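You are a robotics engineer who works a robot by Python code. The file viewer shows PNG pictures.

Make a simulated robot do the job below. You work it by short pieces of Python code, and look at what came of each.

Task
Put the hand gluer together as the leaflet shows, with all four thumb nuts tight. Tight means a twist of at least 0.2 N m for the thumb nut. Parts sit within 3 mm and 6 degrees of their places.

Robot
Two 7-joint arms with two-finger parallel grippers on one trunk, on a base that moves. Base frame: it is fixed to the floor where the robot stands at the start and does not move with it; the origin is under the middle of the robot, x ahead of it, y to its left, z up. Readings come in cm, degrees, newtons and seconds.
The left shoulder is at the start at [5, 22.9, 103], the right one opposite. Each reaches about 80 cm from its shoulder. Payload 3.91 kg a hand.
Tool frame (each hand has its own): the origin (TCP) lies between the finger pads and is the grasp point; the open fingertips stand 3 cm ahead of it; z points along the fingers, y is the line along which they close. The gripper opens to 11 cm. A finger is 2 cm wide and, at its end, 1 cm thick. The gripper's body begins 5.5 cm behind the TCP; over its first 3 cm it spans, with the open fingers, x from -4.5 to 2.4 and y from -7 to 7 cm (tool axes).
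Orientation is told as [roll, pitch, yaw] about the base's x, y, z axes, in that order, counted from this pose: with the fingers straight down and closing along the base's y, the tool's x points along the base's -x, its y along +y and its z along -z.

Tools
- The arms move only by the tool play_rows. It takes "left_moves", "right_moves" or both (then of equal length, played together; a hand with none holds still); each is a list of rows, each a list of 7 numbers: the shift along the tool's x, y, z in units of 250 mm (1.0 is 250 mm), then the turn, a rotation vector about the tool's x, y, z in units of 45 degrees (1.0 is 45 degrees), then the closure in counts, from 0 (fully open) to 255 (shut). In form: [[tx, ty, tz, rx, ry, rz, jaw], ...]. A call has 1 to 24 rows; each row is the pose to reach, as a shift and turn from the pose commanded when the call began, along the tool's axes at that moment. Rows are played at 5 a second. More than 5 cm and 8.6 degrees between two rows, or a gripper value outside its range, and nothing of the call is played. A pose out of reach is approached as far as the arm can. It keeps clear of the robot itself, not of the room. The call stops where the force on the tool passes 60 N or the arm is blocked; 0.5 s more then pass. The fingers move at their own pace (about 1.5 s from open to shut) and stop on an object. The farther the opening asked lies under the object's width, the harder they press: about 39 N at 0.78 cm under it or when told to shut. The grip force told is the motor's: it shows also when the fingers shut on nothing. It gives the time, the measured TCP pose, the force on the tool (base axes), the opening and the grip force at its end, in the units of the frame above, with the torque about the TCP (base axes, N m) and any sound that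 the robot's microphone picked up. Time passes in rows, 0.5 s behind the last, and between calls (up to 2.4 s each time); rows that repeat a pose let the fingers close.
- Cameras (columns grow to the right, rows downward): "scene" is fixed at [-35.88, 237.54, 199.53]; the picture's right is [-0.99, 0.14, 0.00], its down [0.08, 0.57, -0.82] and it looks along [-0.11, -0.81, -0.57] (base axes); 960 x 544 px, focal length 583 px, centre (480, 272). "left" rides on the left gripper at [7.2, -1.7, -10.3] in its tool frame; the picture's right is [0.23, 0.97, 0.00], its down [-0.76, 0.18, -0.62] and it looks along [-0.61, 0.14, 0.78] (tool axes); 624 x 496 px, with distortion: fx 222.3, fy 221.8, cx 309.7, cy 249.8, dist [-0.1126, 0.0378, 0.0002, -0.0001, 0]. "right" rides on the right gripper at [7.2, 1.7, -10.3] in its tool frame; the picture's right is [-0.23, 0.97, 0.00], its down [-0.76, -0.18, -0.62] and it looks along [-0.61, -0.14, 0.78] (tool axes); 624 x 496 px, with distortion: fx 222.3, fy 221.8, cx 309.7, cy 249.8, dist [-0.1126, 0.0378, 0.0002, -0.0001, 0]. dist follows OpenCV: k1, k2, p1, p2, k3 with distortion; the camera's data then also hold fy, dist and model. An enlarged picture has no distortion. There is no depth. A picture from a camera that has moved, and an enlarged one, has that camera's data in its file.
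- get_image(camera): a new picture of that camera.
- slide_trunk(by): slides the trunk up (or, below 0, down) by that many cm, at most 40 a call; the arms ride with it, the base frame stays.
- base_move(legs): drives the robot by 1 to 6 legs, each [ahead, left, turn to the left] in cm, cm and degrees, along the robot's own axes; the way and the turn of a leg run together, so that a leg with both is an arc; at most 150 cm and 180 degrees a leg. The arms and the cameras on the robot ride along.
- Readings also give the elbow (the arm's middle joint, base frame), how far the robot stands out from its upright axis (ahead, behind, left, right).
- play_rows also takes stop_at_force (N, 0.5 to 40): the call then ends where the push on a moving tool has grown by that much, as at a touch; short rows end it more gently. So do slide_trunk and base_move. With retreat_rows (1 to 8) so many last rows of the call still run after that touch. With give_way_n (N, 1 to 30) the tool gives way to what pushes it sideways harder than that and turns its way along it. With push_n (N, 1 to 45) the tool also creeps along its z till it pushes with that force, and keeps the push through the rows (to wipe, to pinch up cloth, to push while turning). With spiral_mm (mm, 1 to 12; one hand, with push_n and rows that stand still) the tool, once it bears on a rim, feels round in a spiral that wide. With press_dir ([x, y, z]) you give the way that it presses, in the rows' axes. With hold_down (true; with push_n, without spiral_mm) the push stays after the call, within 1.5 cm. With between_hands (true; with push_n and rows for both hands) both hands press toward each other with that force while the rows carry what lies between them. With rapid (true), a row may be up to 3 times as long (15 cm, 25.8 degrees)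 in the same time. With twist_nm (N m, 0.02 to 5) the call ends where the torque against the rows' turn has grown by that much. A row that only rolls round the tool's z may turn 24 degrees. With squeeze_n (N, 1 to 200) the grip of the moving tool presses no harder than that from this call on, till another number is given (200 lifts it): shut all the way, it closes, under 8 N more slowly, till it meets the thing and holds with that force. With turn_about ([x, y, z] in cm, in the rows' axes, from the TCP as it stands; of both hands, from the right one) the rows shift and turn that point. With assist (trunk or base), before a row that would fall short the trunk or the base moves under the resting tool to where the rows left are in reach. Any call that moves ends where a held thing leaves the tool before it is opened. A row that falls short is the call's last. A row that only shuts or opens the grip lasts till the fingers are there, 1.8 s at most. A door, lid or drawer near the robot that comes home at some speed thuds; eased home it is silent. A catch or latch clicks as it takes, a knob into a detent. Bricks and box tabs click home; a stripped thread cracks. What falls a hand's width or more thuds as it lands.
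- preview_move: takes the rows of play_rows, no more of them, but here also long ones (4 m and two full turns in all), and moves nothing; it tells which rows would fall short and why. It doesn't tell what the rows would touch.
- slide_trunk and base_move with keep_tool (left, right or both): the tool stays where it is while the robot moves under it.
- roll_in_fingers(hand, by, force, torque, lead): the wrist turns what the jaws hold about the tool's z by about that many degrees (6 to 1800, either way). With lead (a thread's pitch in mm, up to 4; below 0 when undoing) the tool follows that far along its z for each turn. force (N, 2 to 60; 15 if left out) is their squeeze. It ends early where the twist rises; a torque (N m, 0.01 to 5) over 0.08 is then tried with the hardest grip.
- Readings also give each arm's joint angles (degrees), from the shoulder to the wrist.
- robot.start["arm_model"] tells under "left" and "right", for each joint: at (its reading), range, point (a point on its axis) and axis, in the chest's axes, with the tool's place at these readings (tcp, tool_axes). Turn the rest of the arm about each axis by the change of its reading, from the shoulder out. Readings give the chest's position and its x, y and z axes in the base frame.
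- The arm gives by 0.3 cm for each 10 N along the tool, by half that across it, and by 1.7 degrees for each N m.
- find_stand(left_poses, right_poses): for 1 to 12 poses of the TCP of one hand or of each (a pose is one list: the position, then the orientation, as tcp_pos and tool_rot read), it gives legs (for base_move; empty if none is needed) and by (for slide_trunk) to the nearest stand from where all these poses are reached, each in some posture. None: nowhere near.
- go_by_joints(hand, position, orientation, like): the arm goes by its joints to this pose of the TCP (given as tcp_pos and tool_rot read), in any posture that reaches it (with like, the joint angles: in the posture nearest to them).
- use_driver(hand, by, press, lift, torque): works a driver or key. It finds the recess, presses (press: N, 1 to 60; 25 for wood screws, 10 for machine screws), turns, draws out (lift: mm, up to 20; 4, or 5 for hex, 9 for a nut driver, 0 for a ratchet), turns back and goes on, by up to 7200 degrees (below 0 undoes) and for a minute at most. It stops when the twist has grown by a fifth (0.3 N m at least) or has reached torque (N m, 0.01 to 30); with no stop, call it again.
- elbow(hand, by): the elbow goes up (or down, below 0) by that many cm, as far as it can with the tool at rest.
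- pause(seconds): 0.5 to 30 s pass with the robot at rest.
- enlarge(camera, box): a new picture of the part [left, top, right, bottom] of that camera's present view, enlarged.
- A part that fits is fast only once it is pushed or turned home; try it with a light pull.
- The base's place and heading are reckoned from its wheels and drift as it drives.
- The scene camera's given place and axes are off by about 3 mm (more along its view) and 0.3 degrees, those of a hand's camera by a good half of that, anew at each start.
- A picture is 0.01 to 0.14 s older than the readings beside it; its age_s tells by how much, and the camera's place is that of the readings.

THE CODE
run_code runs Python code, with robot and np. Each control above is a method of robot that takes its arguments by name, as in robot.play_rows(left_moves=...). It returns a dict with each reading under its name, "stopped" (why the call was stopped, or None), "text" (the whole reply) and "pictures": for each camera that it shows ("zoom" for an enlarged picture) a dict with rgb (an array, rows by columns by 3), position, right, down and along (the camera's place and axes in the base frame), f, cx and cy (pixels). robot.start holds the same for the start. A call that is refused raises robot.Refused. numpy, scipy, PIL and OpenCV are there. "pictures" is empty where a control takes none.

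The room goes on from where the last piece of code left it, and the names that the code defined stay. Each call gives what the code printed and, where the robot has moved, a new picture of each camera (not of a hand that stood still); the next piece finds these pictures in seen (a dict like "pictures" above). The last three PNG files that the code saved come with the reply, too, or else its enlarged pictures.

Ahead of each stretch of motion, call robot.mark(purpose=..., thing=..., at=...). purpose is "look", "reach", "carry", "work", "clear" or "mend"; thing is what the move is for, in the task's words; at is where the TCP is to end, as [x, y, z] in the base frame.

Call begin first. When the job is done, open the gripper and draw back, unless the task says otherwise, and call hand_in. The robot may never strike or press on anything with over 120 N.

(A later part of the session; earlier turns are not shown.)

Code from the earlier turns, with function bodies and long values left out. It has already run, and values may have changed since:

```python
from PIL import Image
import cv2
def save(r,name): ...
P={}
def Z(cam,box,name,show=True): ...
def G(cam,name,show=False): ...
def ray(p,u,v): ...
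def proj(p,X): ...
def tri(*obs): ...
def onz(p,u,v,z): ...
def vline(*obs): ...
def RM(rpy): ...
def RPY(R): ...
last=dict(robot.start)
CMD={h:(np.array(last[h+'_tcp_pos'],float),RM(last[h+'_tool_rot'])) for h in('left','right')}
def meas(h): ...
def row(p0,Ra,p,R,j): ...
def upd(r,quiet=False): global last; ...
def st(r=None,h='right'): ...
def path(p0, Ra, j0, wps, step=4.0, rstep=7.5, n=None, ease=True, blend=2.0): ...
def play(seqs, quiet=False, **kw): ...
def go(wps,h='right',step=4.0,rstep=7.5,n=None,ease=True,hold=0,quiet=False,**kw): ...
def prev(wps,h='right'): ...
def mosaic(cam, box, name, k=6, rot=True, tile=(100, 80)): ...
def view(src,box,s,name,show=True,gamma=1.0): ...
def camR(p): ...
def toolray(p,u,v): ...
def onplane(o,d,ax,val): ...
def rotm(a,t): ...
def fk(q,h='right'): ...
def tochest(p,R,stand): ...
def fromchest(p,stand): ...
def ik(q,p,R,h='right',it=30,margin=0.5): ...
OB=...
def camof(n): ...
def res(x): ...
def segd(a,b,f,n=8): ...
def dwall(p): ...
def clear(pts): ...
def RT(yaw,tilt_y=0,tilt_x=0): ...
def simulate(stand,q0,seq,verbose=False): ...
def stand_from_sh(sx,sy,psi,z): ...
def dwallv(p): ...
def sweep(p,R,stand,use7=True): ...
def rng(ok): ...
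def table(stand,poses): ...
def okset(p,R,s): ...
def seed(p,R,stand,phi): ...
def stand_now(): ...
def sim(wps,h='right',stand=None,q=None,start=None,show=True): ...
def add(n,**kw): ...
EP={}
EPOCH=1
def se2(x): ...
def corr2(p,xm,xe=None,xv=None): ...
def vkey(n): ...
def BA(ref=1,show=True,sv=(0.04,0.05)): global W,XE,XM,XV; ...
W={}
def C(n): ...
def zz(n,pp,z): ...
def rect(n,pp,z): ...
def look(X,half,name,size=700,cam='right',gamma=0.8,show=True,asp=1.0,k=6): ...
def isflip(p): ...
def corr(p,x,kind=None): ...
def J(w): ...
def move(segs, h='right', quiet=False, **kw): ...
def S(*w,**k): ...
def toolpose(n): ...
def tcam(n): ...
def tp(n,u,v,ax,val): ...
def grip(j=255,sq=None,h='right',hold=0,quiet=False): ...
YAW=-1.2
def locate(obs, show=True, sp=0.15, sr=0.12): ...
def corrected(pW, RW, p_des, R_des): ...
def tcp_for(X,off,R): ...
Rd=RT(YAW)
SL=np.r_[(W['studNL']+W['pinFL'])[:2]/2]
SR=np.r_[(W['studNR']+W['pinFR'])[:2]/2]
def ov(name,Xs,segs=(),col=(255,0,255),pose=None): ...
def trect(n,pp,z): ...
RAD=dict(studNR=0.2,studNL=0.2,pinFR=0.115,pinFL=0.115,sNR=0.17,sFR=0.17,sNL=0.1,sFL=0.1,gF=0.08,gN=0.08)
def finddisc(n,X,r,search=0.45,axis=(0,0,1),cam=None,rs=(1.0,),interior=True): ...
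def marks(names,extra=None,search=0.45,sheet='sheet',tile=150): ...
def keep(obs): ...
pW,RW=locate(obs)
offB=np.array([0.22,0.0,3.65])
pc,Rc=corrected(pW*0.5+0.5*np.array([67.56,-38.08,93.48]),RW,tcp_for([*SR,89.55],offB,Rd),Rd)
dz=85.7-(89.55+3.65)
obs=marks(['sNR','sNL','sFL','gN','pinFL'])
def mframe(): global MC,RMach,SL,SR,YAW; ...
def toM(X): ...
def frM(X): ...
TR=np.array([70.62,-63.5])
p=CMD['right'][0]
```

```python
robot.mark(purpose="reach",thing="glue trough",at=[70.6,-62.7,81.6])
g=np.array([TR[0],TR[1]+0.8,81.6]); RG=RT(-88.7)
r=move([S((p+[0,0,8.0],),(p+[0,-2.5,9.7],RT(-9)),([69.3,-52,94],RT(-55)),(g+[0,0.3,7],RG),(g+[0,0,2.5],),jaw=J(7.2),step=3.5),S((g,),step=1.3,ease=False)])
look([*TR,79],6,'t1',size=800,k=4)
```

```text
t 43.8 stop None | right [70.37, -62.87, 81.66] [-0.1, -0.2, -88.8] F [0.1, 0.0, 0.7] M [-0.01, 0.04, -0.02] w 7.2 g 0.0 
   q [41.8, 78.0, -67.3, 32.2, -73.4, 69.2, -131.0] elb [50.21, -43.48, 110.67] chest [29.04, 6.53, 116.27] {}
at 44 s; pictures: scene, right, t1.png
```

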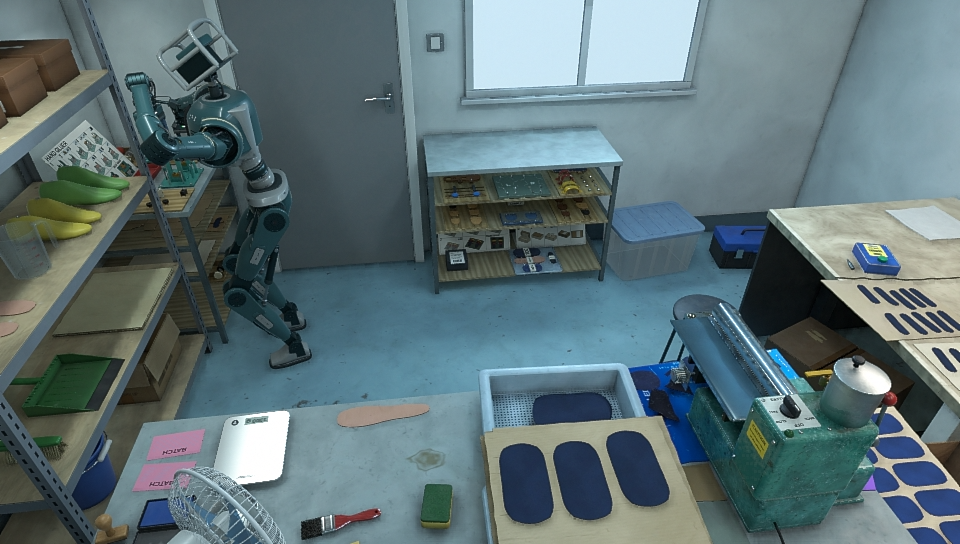

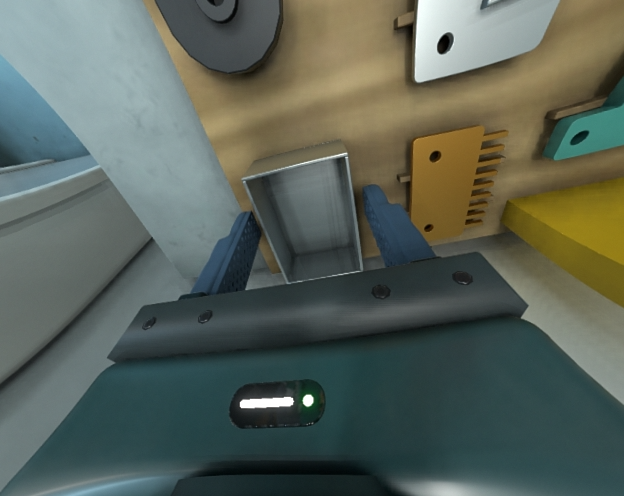

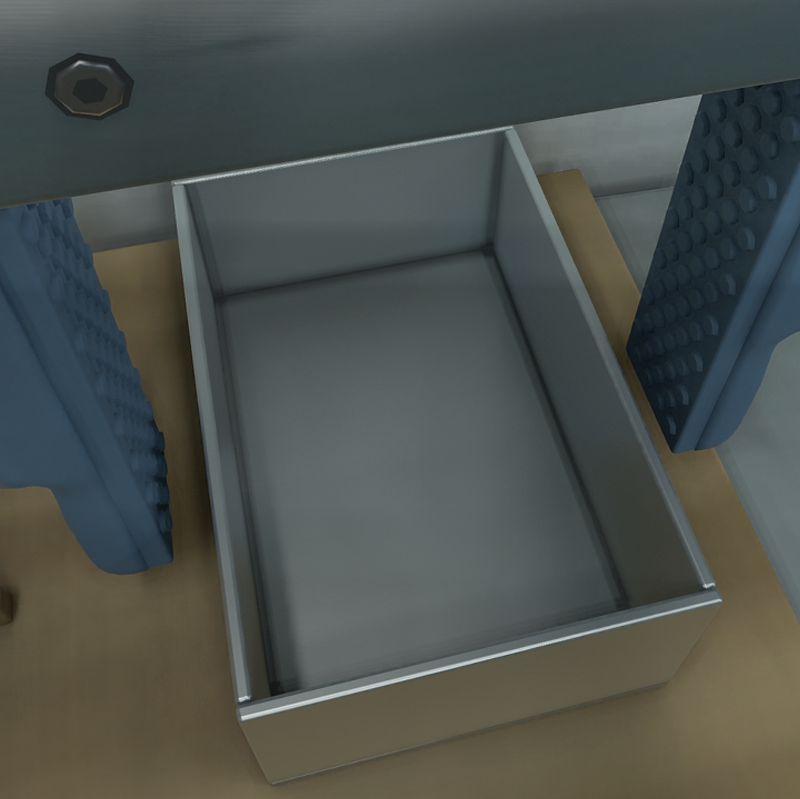

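```python
for z in (1.4,1.6): t=trect('t1',[(512,125),(172,182),(237,714),(722,597)],z)
print('bottom',tp('t1',272,785,2,5.0),tp('t1',668,685,2,5.0))
add('t1',trFR=(172,182),trNR=(512,125),trFL=(237,714),trNL=(722,597))
look([82,-62,78],8,'c1',size=1000,k=4)
```

```text
tool rect [-0.59  0.1 ] ang -0.4 len 8.34 wid 5.72
tool rect [-0.72  0.07] ang -0.4 len 8.48 wid 5.82
bottom [3.56 2.94 5.  ] [ 3.55 -2.91  5.  ]
at 44 s; pictures: c1.png
```

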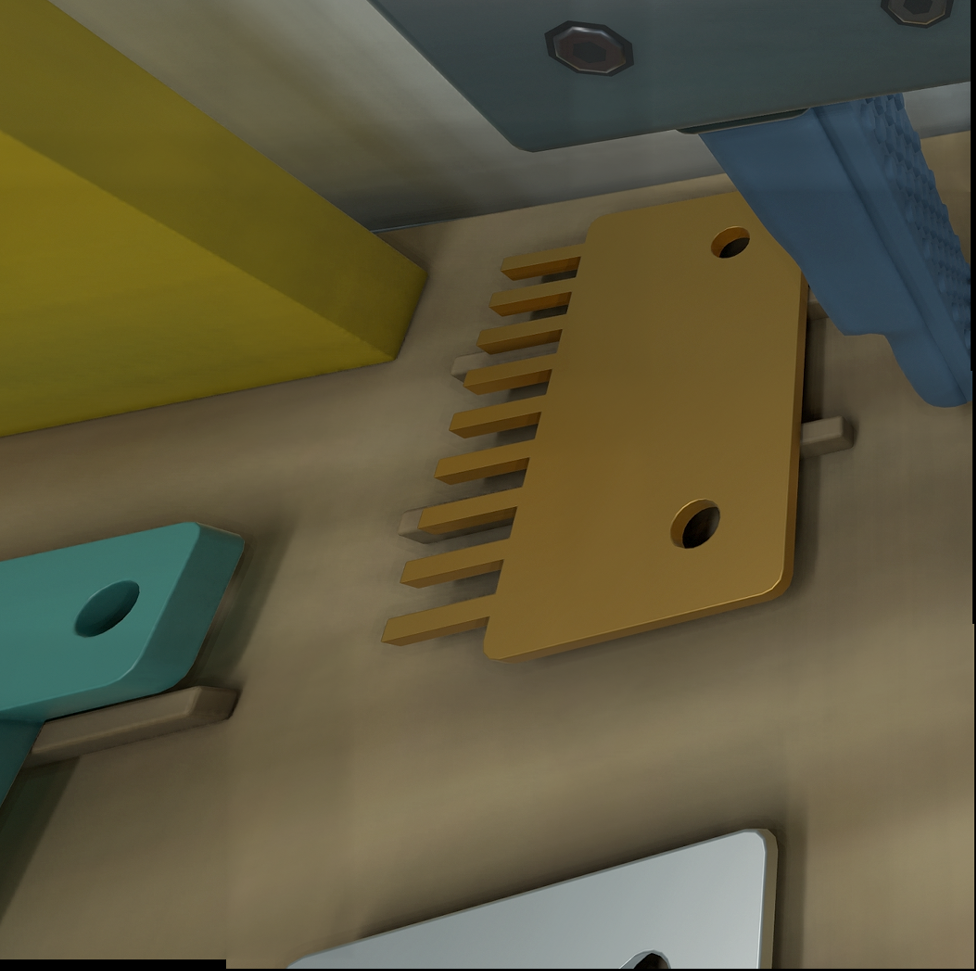

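```python
add('c1',combNL=(695,524),combNR=(730,242),brNR=(107,608),guardBNL=(396,359))
offT=np.array([-0.66,0,4.95]); grip(255,15,quiet=True); print(last['right_width'],last['right_grip_force'])
robot.mark(purpose="carry",thing="glue trough",at=[67.8,-31.5,82])
Rt=RT(YAW-90); E=np.array([0.0,-0.2,0.1]); pt=tcp_for([*MC,82.3],offT,Rt)-E; print(pt); g=CMD['right'][0]
w=[(g+[0,0.3,3],),([69.5,-55,93],),([68.5,-46,97.5],Rt),([pt[0],pt[1]-2,97.6],),([pt[0],pt[1],96.5],)]
r=move([S(*w,step=3.8),S((pt,),step=2.2)])
obs=marks(['sNR','sNL','sFL','sFR','studNR','pinFR']); pW,RW=locate(obs); print('trough',toM(pW+RW@offT))
```

```text
5.77 15.2
[ 67.77 -31.27  87.15]
t 48.9 stop None | right [67.53, -31.41, 87.04] [0.1, 0.1, -91.0] F [0.0, -0.2, -2.1] M [0.02, 0.01, 0.04] w 5.76 g 15.5 
   q [42.5, 96.4, -65.6, 117.5, -96.5, 67.4, -54.6] elb [43.77, -45.76, 117.82] chest [29.06, 6.5, 115.95] {}
not in view studNR
not in view pinFR
located [ 67.63 -31.66  86.96] [  0.48   0.27 -91.34] cam-based [ 67.77 -31.54  87.19] cmd [ 67.77 -31.27  87.15] [  0.     0.   -91.14] res [-10.1   4.    4.7   1.2  -2.2   7.5   7.4 -13.4]
trough [-0.1  -0.17 82.  ]
at 49 s; pictures: scene, right, sheet.png
```

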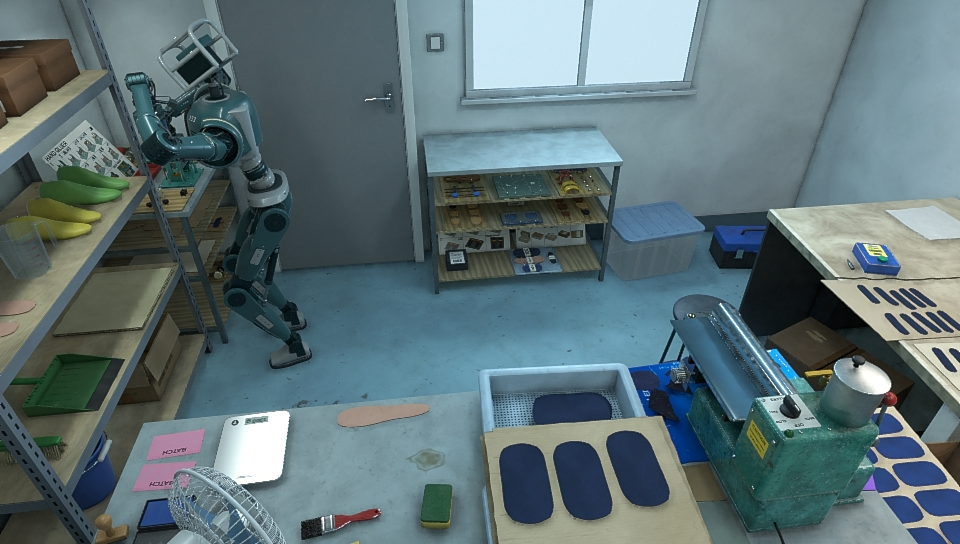

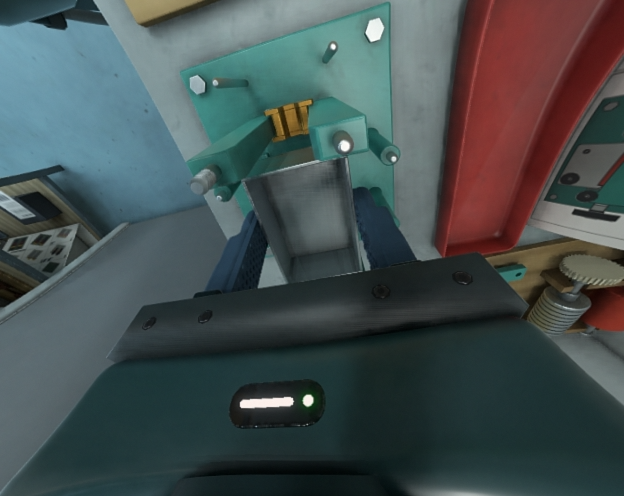

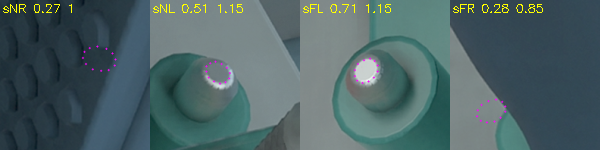

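```python
obs=marks(['sNL','sFL','studNL','pinFL','gF','gN']); pW,RW=locate(obs); print('trough',toM(pW+RW@offT))
keep(obs); BA(sv=(0.08,0.08)); mframe(); pW,RW=locate(obs); print('trough',toM(pW+RW@offT),MC,YAW)
look([99,-57,80],10,'ro1',size=900,k=6)
```

```text
located [ 67.68 -31.49  87.17] [  0.17   0.34 -90.99] cam-based [ 67.77 -31.54  87.19] cmd [ 67.77 -31.27  87.15] [  0.     0.   -91.14] res [-0.3  0.1  0.8  0.5  0.4 -1.5  0.3  0.1  0.   0.6 -1.   0.2]
trough [-0.07  0.01 82.21]
mountR [ 0.16 -0.04 -0.02  0.1   0.06  0.38] +- [0.07 0.07 0.08 0.06 0.11 0.14] epochs {0: array([-0.1 , -0.09, -0.27])} rms 0.59
 outlier pr3 trFL [-1.64 -2.38]
 outlier r3 guardTNL [ 2.69 -1.02]
 outlier v1_sNL sNL [-2.33  4.91]
located [ 67.75 -31.51  87.18] [  0.12   0.26 -91.04] cam-based [ 67.77 -31.54  87.19] cmd [ 67.77 -31.27  87.15] [  0.     0.   -91.14] res [ 0.1  0.  -0.   0.1 -0.  -0.4  0.1  0.3  0.1  0.  -0.2  0. ]
trough [-0.03  0.03 82.23] [ 67.77 -32.18] -1.1331916722940636
at 49 s; pictures: sheet.png, ro1.png
```

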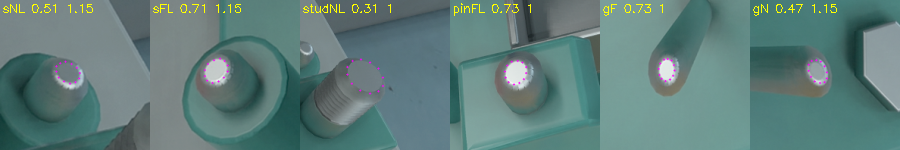

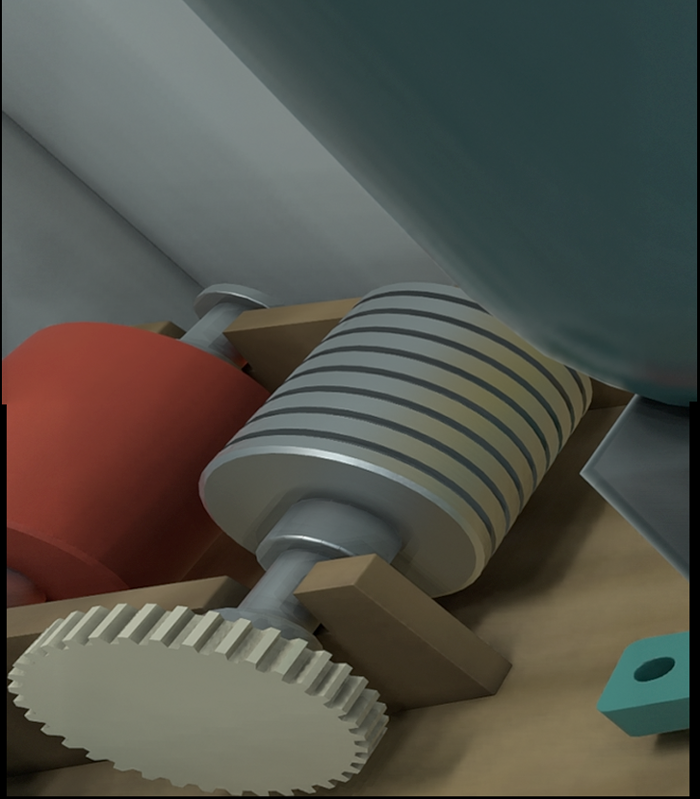

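```python
p=CMD['right'][0]; Ein=p-pW
r=move([S((p+[0.03,0,-4.0],),step=1.5,ease=False),S((p+[0.03,0,-5.45],),step=0.3,ease=False)],stop_at_force=5)
print(r['text'][:200])
obs=marks(['sNL','sFL','gF','gN']); pW,RW=locate(obs); print('trough',toM(pW+RW@offT))
```

```text
t 51.8 stop None | right [67.67, -31.47, 81.76] [0.1, 0.1, -91.0] F [1.0, -1.3, -2.3] M [0.05, 0.01, 0.01] w 5.76 g 15.4 
   q [38.2, 91.5, -69.2, 113.0, -102.0, 61.0, -53.2] elb [45.29, -45.23, 115.82] chest [29.07, 6.5, 115.95] {}
time: 51.8
left_tcp_pos: [47.33, 32.54, 120.89]
left_tool_rot: [-0.1, 0.2, -8.9]
left_force: [-0.1, 0.6, -0.2]
left_moment: [-0.02, -0.03, 0.01]
left_width: 11.02
left_grip_force: 0.0
left_joint angle
located [ 67.59 -31.34  81.56] [ -0.55   0.13 -91.72] cam-based [ 67.75 -31.41  81.93] cmd [ 67.8  -31.27  81.7 ] [  0.     0.   -91.14] res [ 16.8   0.6   4.   10.  -11.9   0.   -3.4  -8.6]
trough [-0.25  0.19 76.61]
at 52 s; pictures: scene, right, sheet.png
```

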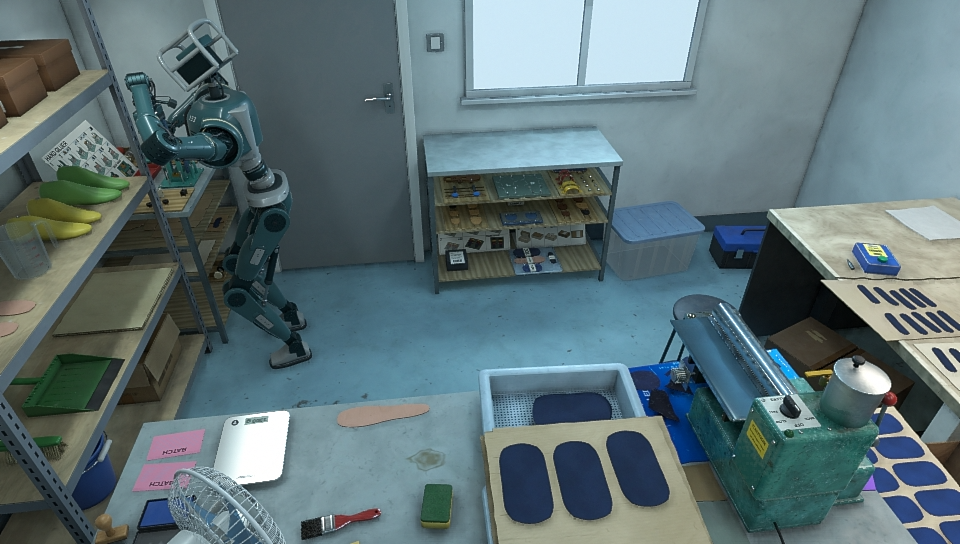

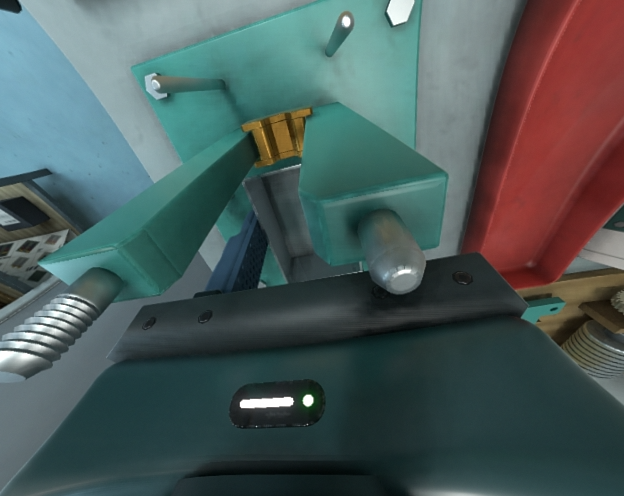

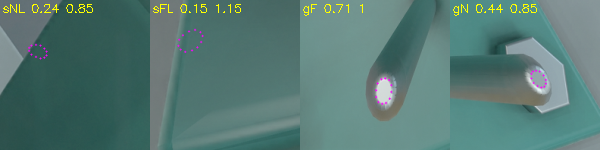

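```python
robot.mark(purpose="clear",thing="glue trough",at=[67.8,-31.3,96])
r=move([S(jaw=J(6.6))])
for n,a in dict(gear=[('pr2',389,397),('r3',402,396),('ro1',185,716)],tip=[('pr2',808,329),('r3',666,427)],rend=[('pr2',659,259),('r3',598,351)]).items(): print(n,*tri(*[(C(k),u,v) for k,u,v in a]))
view('pr2',[290,220,830,470],2.2,'a'); view('r3',[360,290,690,470],3.3,'b')
```

```text
t 52.4 stop None | right [67.68, -31.47, 81.78] [0.0, 0.1, -91.4] F [-0.3, 0.1, 1.2] M [0.05, 0.0, 0.01] w 6.56 g 0.0 
   q [38.2, 91.4, -69.2, 113.0, -102.0, 61.0, -52.7] elb [45.29, -45.23, 115.82] chest [29.05, 6.52, 115.95] {}
gear [ 97.4  -48.7   79.74] [0.09 0.11 0.2 ]
tip [ 97.85 -67.4   79.72] [0.01 0.01]
rend [104.34 -65.13  79.76] [0.15 0.15]
at 52 s; pictures: scene, right, a.png, b.png
```

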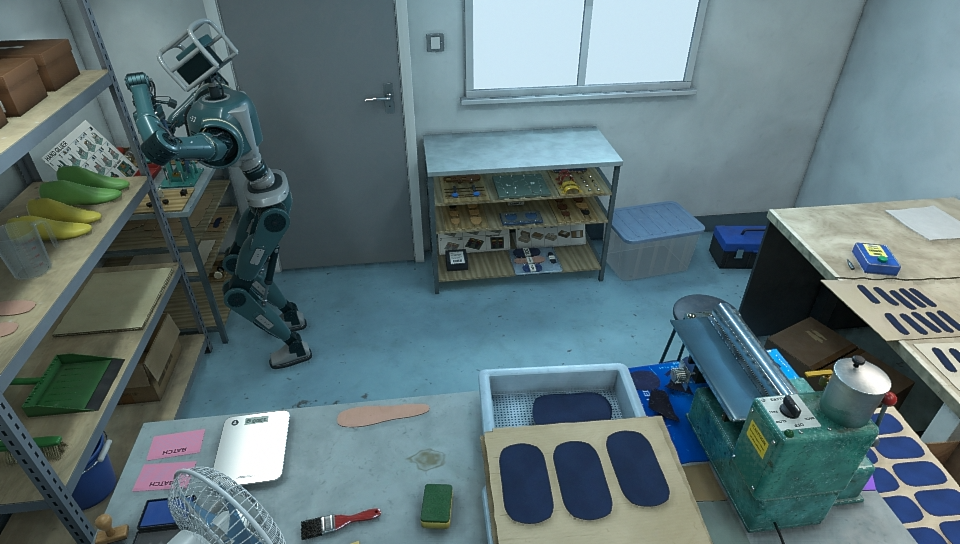

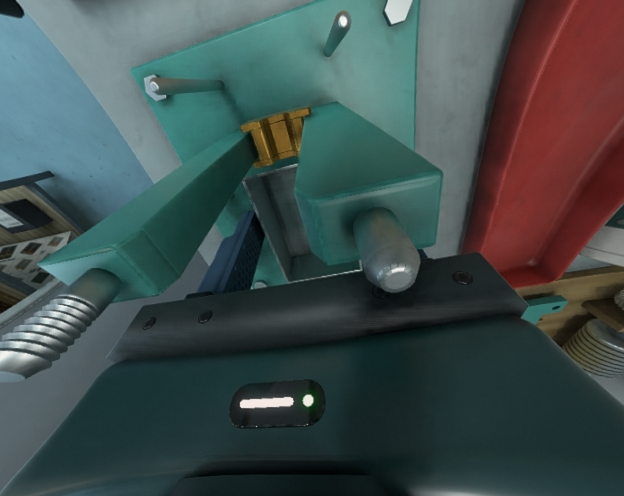

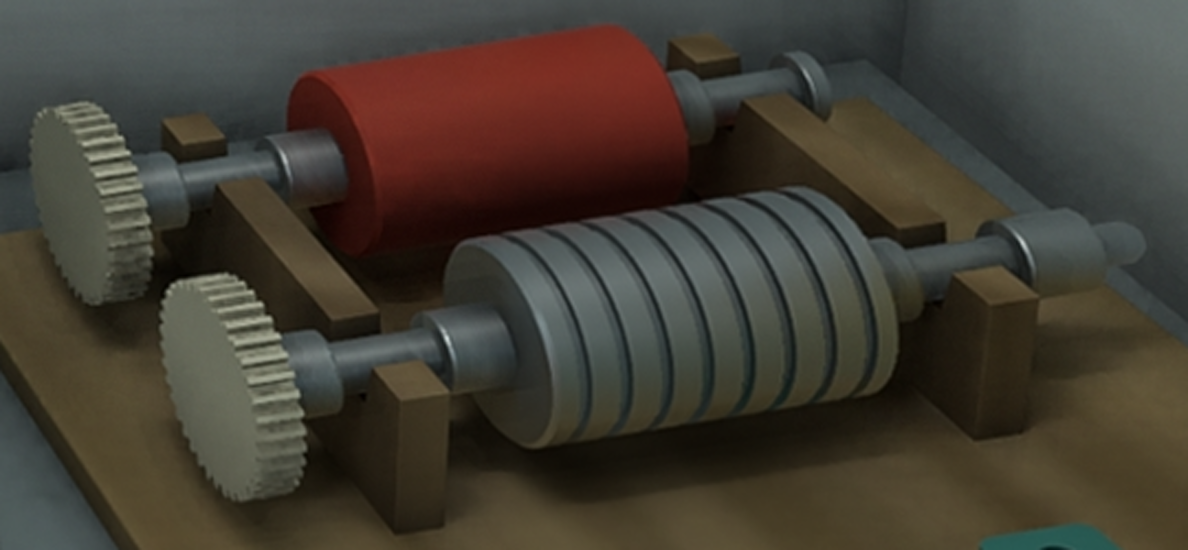

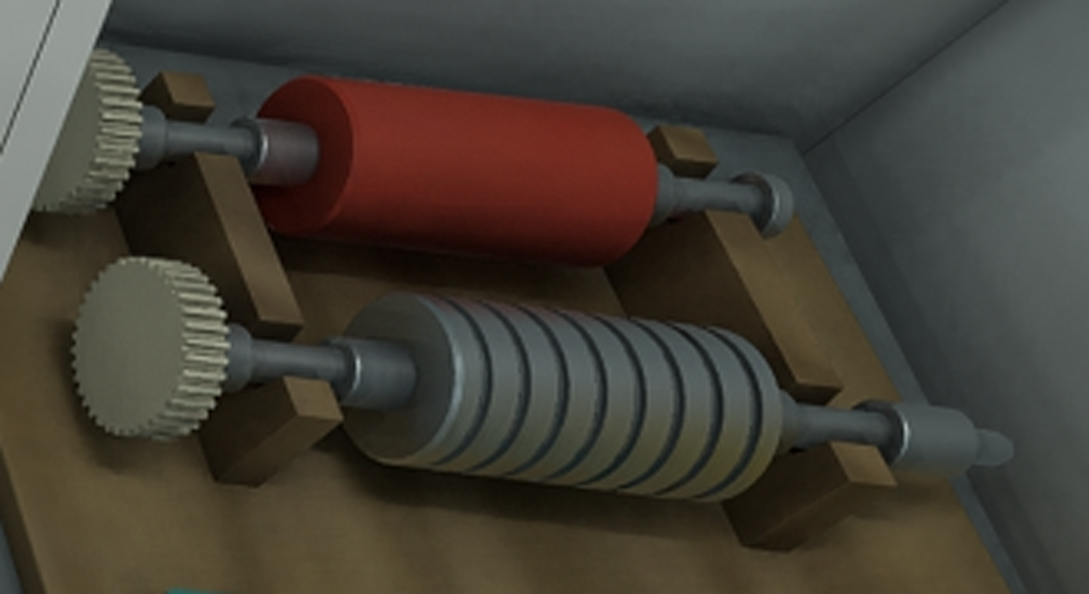

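```python
def circ(c,a,r,n=40):
    a=np.array(a,float);a/=np.linalg.norm(a); e1=np.cross(a,[0.31,0.5,0.8]); e1/=np.linalg.norm(e1); e2=np.cross(a,e1); t=np.linspace(0,2*np.pi,n)
    return np.array(c)+r*(np.outer(np.cos(t),e1)+np.outer(np.sin(t),e2))
def draw(name,curves,cam=None,col=(255,0,255),out=None):
    q=cam or C(name); img=P[name]['rgb'].copy()
    for cv in curves:
        uv=proj(q,np.array(cv)).T; cv2.polylines(img,[np.round(uv*8).astype(np.int32)],False,col,1,cv2.LINE_AA,3)
    Image.fromarray(img).save((out or name)+'.png')
EP['a']=0;EP['b']=1
A0=np.array([97.45,-48.7,79.74]); ax=np.array([97.85,-67.4,79.73])-A0; ax/=np.linalg.norm(ax)
prof=[(0,2.05),(0.8,2.05),(1.75,0.8),(4.1,0.8),(5.4,1.95),(12.2,1.95),(13.5,0.8),(15.85,0.8),(17.3,0.8),(18.7,0.3)]
B0=A0+[6.55,0.15,0]
profR=[(0,2.05),(0.8,2.05),(1.75,0.8),(4.1,0.8),(5.4,1.95),(12.2,1.95),(13.5,0.8),(15.85,0.8)]
cv=[circ(A0+ax*s,ax,r) for s,r in prof]+[circ(B0+ax*s,ax,r) for s,r in profR]
draw('a',cv);draw('b',cv)
```

```text
at 52 s; pictures: a.png, b.png
```

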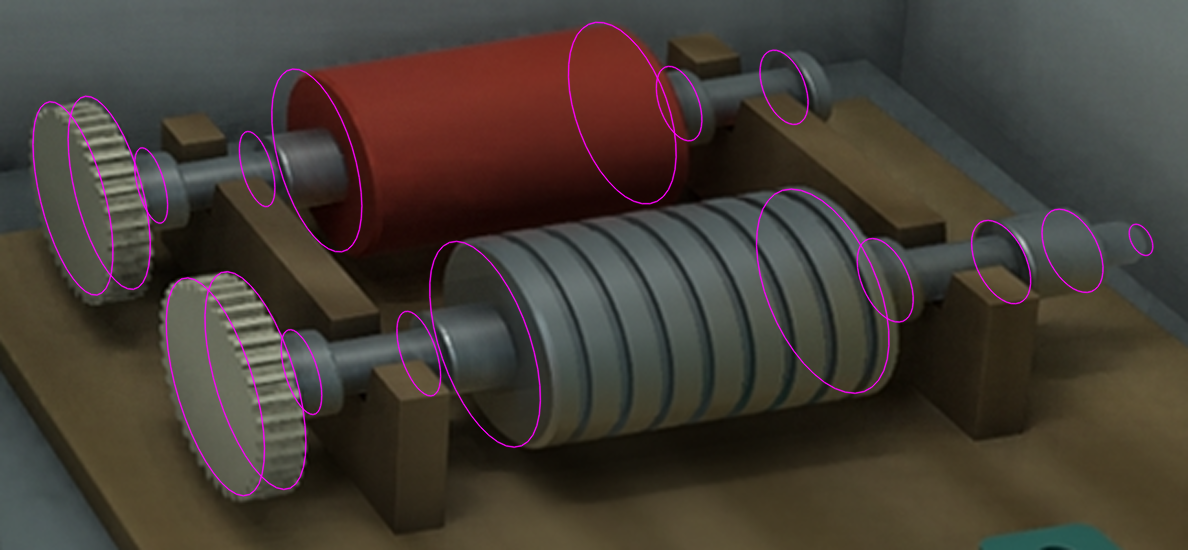

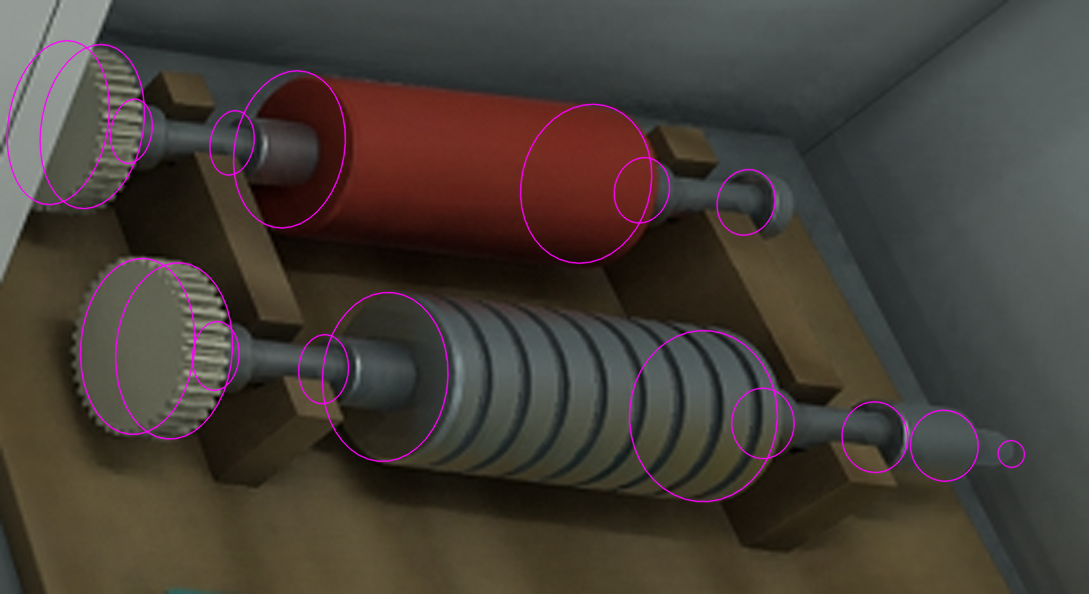

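```python
P['s1k']=corr2(P['s1'],XM['S'],XE[0])
print('leaflet TR',tri((P['s1k'],253,85),(C('r3'),478,75)),'BR',tri((P['s1k'],477,290),(C('r3'),316,484)),'TL',tri((P['s1k'],66,243),(C('leaf'),553,123)))
RG0=A0+ax*9.08; print(RG0,np.degrees(np.arctan2(-ax[0],-ax[1])))
def xf(p,R,s_from,s_to):
    pc,Rc=tochest(p,R,s_from); return fromchest(pc,s_to),rotm([0,0,1],np.radians(s_to[2]))@Rc
def leg(s0,s1):
    d=rotm([0,0,1],-np.radians(s0[2]))@np.array([s1[0]-s0[0],s1[1]-s0[1],0]); th=np.radians(s1[2]-s0[2]); k=1 if abs(th)<1e-6 else (th/2)/np.sin(th/2)
    d=rotm([0,0,1],-th/2)@d*k; return [float(d[0]),float(d[1]),float(s1[2]-s0[2])]
sA=stand_now(); sB=(27.3,-8.5,22,sA[3]); print(sA,leg(sA,sB))
Rr=RT(-88.8,-35); gR=RG0+[0,0.7,0]-2.55*Rr[:,2]; preB=gR+[-2.5,0,8]; pA,RA=xf(preB,Rr,sB,sA); print(gR,pA,RPY(RA))
p=CMD['right'][0]; wA=[(p+[0,0,11.5],),(p+[2.5,-2,14],RT(-92,-5)),([78,-44,95],RT(-96,-22)),(pA,RA)]
q=sim(wA)
for t in (0.33,0.66,1):
    s=tuple(np.array(sA)*(1-t)+np.array(sB)*t); w=fromchest(fk(q)[3],s); print(round(clear(w),1),w[3])
q=sim([(gR,Rr),(gR+[0,0,5],),(gR+[-3,0,17],)],stand=sB,q=q,start=(preB,Rr))
```

```text
leaflet TR (array([105.49, -43.06, 102.23]), array([0.05, 0.05])) BR (array([ 90.05, -42.24,  77.18]), array([0.03, 0.03])) TL (array([106.23,  -0.91, 102.49]), array([0.01, 0.01]))
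[ 97.64 -57.78  79.74] -1.2253913023740857
(29.05, 6.52, np.float64(10.964950581630243), 115.95) [-5.948781936091513, -13.927779468027296, 11.035049418369757]
[ 96.18 -57.08  81.82] [ 84.91 -53.87  89.82] [  34.99   -0.69 -100.05]
  sim clear   4.2 err  0.0 [ 47. 100. -59. 120. -90.  77. -55.] [ 42. -46. 119.]
  sim clear   4.1 err  0.0 [ 49. 101. -57. 117. -89.  76. -59.] [ 42. -46. 120.]
  sim clear   4.1 err  0.0 [ 50. 101. -63.  96. -87.  55. -75.] [ 42. -46. 119.]
  sim clear   4.1 err  0.0 [ 48.  89. -68.  69. -85.  36. -89.] [ 46. -45. 115.]
1.5 [ 49.16 -48.7  114.86]
-0.2 [ 51.73 -52.24 114.86]
0.4 [ 54.28 -55.68 114.86]
  sim clear   1.9 err  0.0 [  45.   76.  -69.   52.  -77.   31. -101.] [ 58. -53. 110.]
  sim clear   3.6 err  0.0 [ 49.  81. -69.  59. -83.  36. -95.] [ 57. -54. 112.]
  sim clear  -1.6 err  0.0 [ 57.  94. -63.  74. -88.  50. -87.] [ 52. -57. 117.]
at 52 s; pictures: none, as the robot has not moved
```

```python
sB=(27.3,-5.6,22,sA[3]); print(leg(sA,sB))
Rp=RT(-88.8,-26); preB=gR+[0,0,6.5]; pA,RA=xf(preB,Rp,sB,sA); print(gR,pA,RPY(RA))
wA=[(p+[0,0,11.5],),(p+[2.5,-2,14],RT(-92,-5)),([79,-42,95],RT(-96,-17)),(pA,RA)]
q=sim(wA)
for t in (0.33,0.66,1):
    s=tuple(np.array(sA)*(1-t)+np.array(sB)*t); w=fromchest(fk(q)[3],s); print(round(clear(w),1),w[3])
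q=sim([(gR,Rr),(gR+[0,0,4],),(gR+[0,0,14],RT(-88.8,-20))],stand=sB,q=q,start=(preB,Rp))
```

```text
[-5.124714880298748, -11.142647789936982, 11.035049418369757]
[ 96.18 -57.08  81.82] [ 86.8  -57.19  88.32] [ 26.    -0.53 -99.96]
  sim clear   4.2 err  0.0 [ 47. 100. -59. 120. -90.  77. -55.] [ 42. -46. 119.]
  sim clear   4.1 err  0.0 [ 49. 101. -57. 117. -89.  76. -59.] [ 42. -46. 120.]
  sim clear   4.1 err  0.0 [ 50.  96. -58.  94. -90.  65. -72.] [ 44. -46. 118.]
  sim clear   4.4 err  0.0 [  52.   75.  -58.   43.  -87.   55. -105.] [ 52. -42. 111.]
7.5 [ 54.67 -44.74 110.73]
7.3 [ 57.04 -46.98 110.73]
7.8 [ 59.36 -49.09 110.73]
  sim clear   6.9 err  0.0 [  38.   73.  -56.   43.  -75.   35. -111.] [ 58. -49. 108.]
  sim clear   5.4 err  0.0 [  41.   78.  -57.   50.  -78.   38. -106.] [ 57. -50. 111.]
  sim clear   6.0 err  0.0 [  67.   73.  -56.   39.  -99.   73. -105.] [ 61. -48. 113.]
at 52 s; pictures: none, as the robot has not moved
```

```python
def drive(s1,quiet=False):
    global EPOCH
    s0=stand_now(); L=leg(s0,s1); r=robot.base_move(legs=[L]); upd(r,quiet); s2=stand_now(); EPOCH+=1
    print('base',np.round(s2,2),r['robot x, y, heading'])
    for h in CMD:
        if r['stopped']: CMD[h]=meas(h)
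        else: CMD[h]=xf(*CMD[h],s0,(s2[0],s2[1],s2[2],s0[3]))
    return r
robot.mark(purpose="reach",thing="glue roller",at=[96.2,-57.1,81.8])
s=path(*CMD['right'],J(6.6),[wA[0]+(None,J(6.6)),wA[1]+(J(6.6),),wA[2]+(J(5.4),),wA[3]],step=3.8)
r=play({'right':s})
if not r['stopped']:
    r=drive(sB); print(CMD['right'][0],RPY(CMD['right'][1]))
    look(RG0,10,'ro2',size=1000,k=4)
```

```text
t 55.7 stop None | right [86.46, -57.49, 88.47] [26.1, -0.4, -99.7] F [-0.4, -0.4, 0.4] M [0.0, -0.02, 0.03] w 5.48 g 0.0 
   q [54.5, 75.4, -61.9, 43.0, -84.0, 54.1, -106.6] elb [52.06, -42.26, 111.27] chest [28.98, 6.5, 115.95] {}
t 57.4 stop None | right [95.78, -57.71, 88.54] [26.1, -0.3, -89.0] F [0.1, 0.4, 0.0] M [0.03, -0.03, -0.01] w 5.48 g 0.0 
   q [54.4, 75.5, -62.0, 43.3, -84.2, 54.0, -106.3] elb [59.16, -49.26, 111.03] chest [27.2, -5.53, 115.9] {}
base [ 27.2   -5.53  21.72 115.9 ] [27.32, -5.56, 21.9]
[ 95.89 -57.32  88.32] [ 26.    -0.53 -89.21]
at 57 s; pictures: scene, right, left, ro2.png
```

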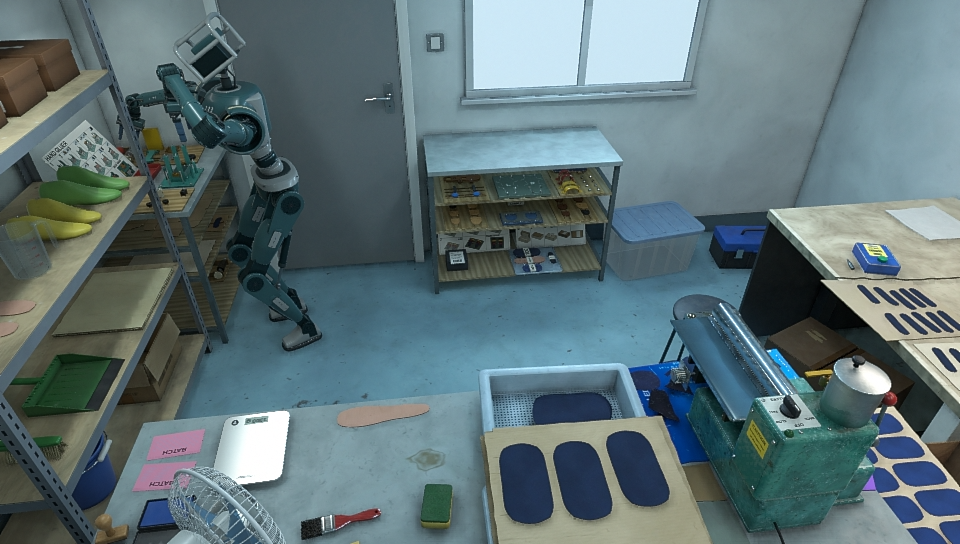

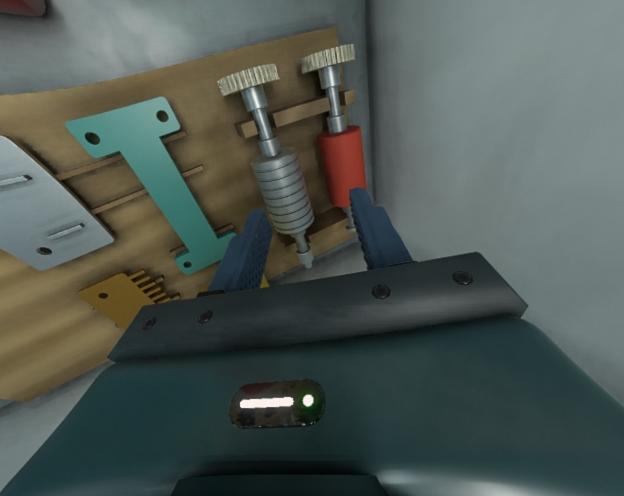

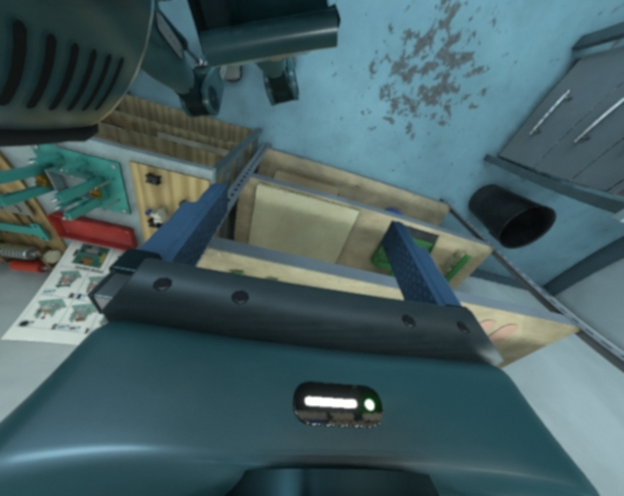

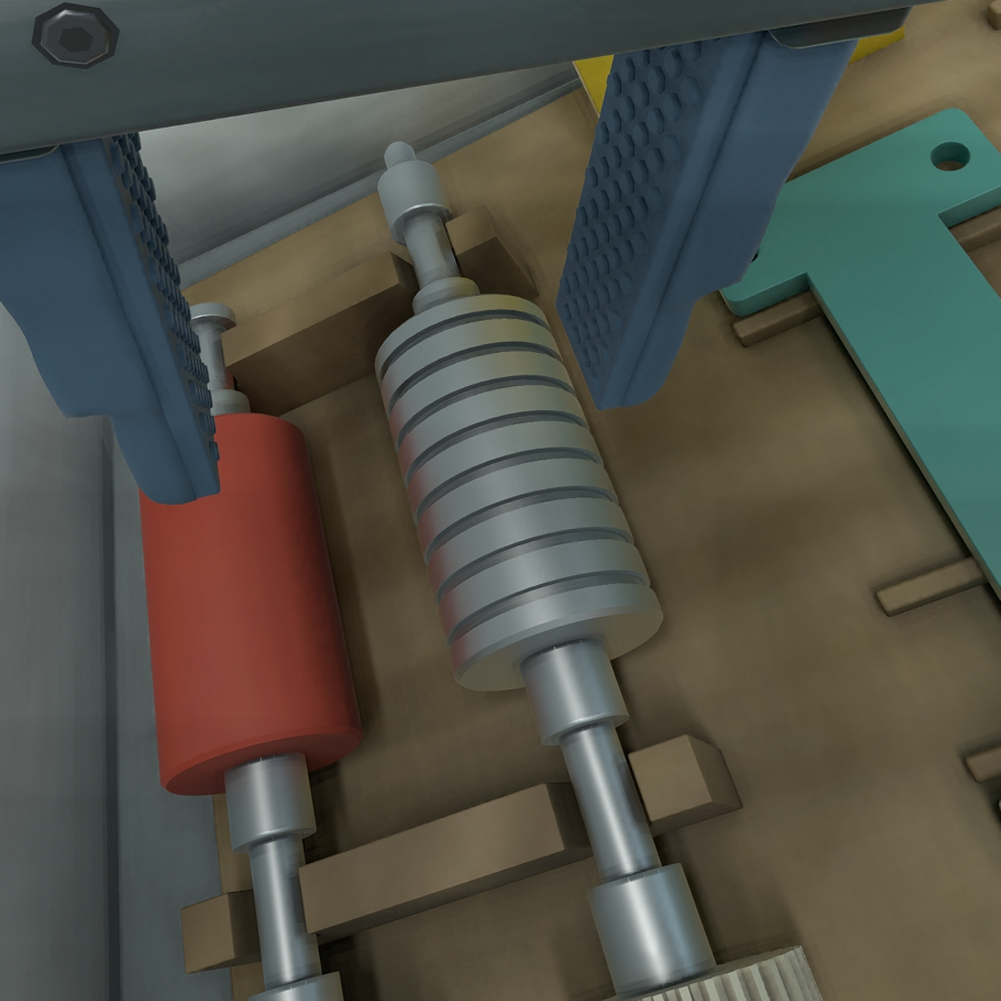

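```python
RAD.update(brFL=0.42,brNL=0.42,brNR=0.42,brFR=0.42,tabNL=0.4,tabNR=0.4,combNL=0.4,combNR=0.4,wheel=0.48)
_fd=finddisc
def finddisc(n,X,r,search=0.45,**k): 
    if r>0.29: k['interior']=False
    return _fd(n,X,r,search,**k)
obs=marks(['brFL','brNL','brNR','tabNR','combNL'],search=0.6); pW,RW=locate(obs,sp=0.4,sr=0.25)
def wcam(n,pose):
    q=tcam(n); p,R=pose; Rc=R@camR(q); q.update(right=Rc[:,0],down=Rc[:,1],along=Rc[:,2],position=p+R@q['position']); return q
prof=[(0,2.05),(0.8,2.05),(2.17,0.78),(4.38,0.78),(5.7,1.95),(12.46,1.95),(13.78,0.78),(15.99,0.78),(17.3,0.78),(18.7,0.3)]
cv=[circ(A0+ax*s,ax,r) for s,r in prof]+[circ(B0+ax*s,ax,r) for s,r in prof[:-2]]
view('ro2',[100,100,800,1000],1,'ro2c',False); draw('ro2c',cv,wcam('ro2c',(pW,RW)))
```

```text
located [ 96.1  -57.19  88.61] [ 25.9   -0.13 -88.78] cam-based [ 95.77 -57.53  88.49] cmd [ 95.89 -57.32  88.32] [ 26.    -0.53 -89.21] res [ 1.6  0.3 -2.  -0.7 -1.   0.2  2.4 -0.5 -1.4  1. ]
at 57 s; pictures: sheet.png, ro2c.png
```

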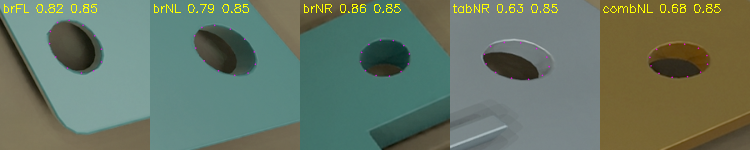

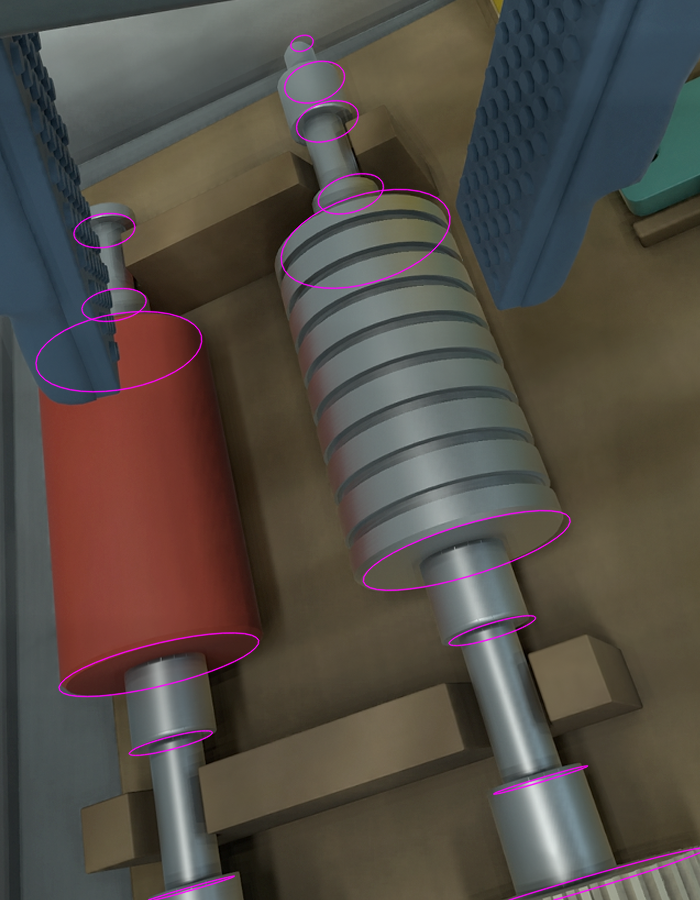

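```python
RAD.update(brFL=0.35,brNL=0.35,brNR=0.35,brFR=0.35,tabNL=0.33,tabNR=0.33,combNL=0.33,combNR=0.33)
RG0=np.array([97.77,-57.78,79.80]); gR=RG0+[0,0.7,0]-2.45*Rr[:,2]
pc,Rc=corrected(pW,RW,gR,Rr); print(pc)
r=move([S((pc-3.0*Rr[:,2],Rc),step=2.5,rstep=5),S((pc,),step=1.0,ease=False)])
look(RG0+[0,1.5,0],6.5,'ro3',size=800,k=4)
```

```text
[ 96.16 -57.2   81.52]
t 59.1 stop None | right [95.96, -57.63, 81.69] [35.0, -0.6, -89.2] F [0.8, 1.1, -0.5] M [-0.02, 0.0, -0.02] w 5.48 g 0.1 
   q [41.2, 72.7, -61.2, 41.8, -71.0, 34.6, -113.9] elb [58.51, -48.9, 108.31] chest [27.29, -5.6, 115.74] {}
at 59 s; pictures: scene, right, ro3.png
```

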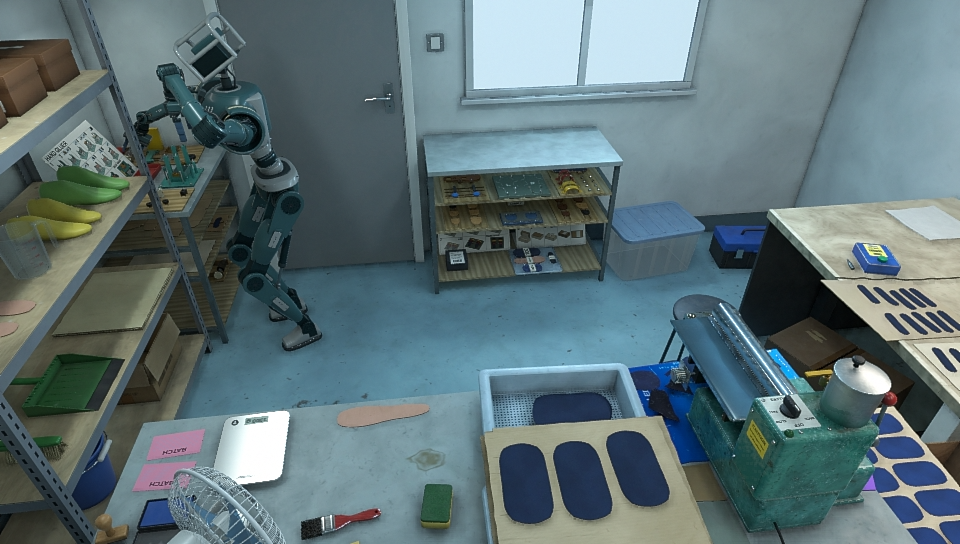

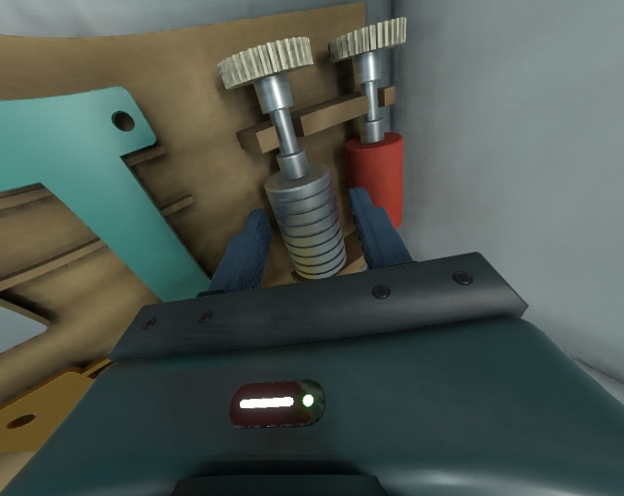

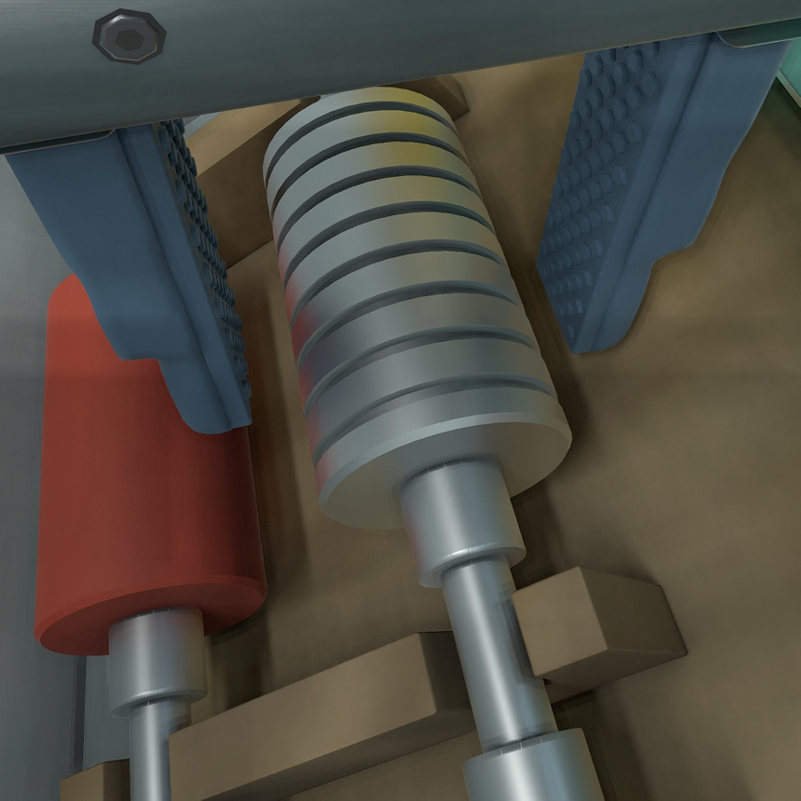

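```python
grip(255,200)
robot.mark(purpose="carry",thing="glue roller",at=[67.8,-31.5,83.5])
p=CMD['right'][0]
r=move([S((p+[0,0,2],),step=1.0,ease=False),S((p+[0,0,5],),(p+[-0.5,0,15],RT(-88.8,-20)),step=3.0)])
def lookt(Xt,half,name,**k):
    g=G('right','_g'); pp,RR=toolpose('_g'); return look(pp+RR@np.array(Xt,float),half,name,**k)
lookt([2.5,0,2.4],7.5,'ro4',size=900,k=4)
def roller_t(c,a=(-1,0,0),pr=None):
    a=np.array(a,float); a/=np.linalg.norm(a); return [circ(np.array(c)+a*(s-9.08),a,r_) for s,r_ in (pr or prof)]
draw('ro4',roller_t([-0.7,0,2.45]),tcam('ro4'))
```

```text
t 60.1 stop None | right [95.97, -57.62, 81.71] [35.1, -0.8, -89.1] F [-0.7, -0.3, 0.0] M [-0.01, 0.0, -0.01] w 3.93 g 38.9 
   q [41.3, 72.7, -61.3, 42.0, -71.3, 34.4, -113.6] elb [58.51, -48.9, 108.31] chest [27.29, -5.6, 115.74] {}
t 62.2 stop None | right [95.45, -57.48, 96.66] [20.1, -0.1, -88.6] F [-0.3, -0.6, -4.3] M [0.0, 0.02, 0.0] w 3.93 g 39.0 
   q [68.8, 74.6, -58.1, 41.2, -97.0, 73.8, -105.6] elb [60.25, -48.65, 113.35] chest [27.33, -5.62, 115.74] {}
at 62 s; pictures: scene, right, ro4.png
```

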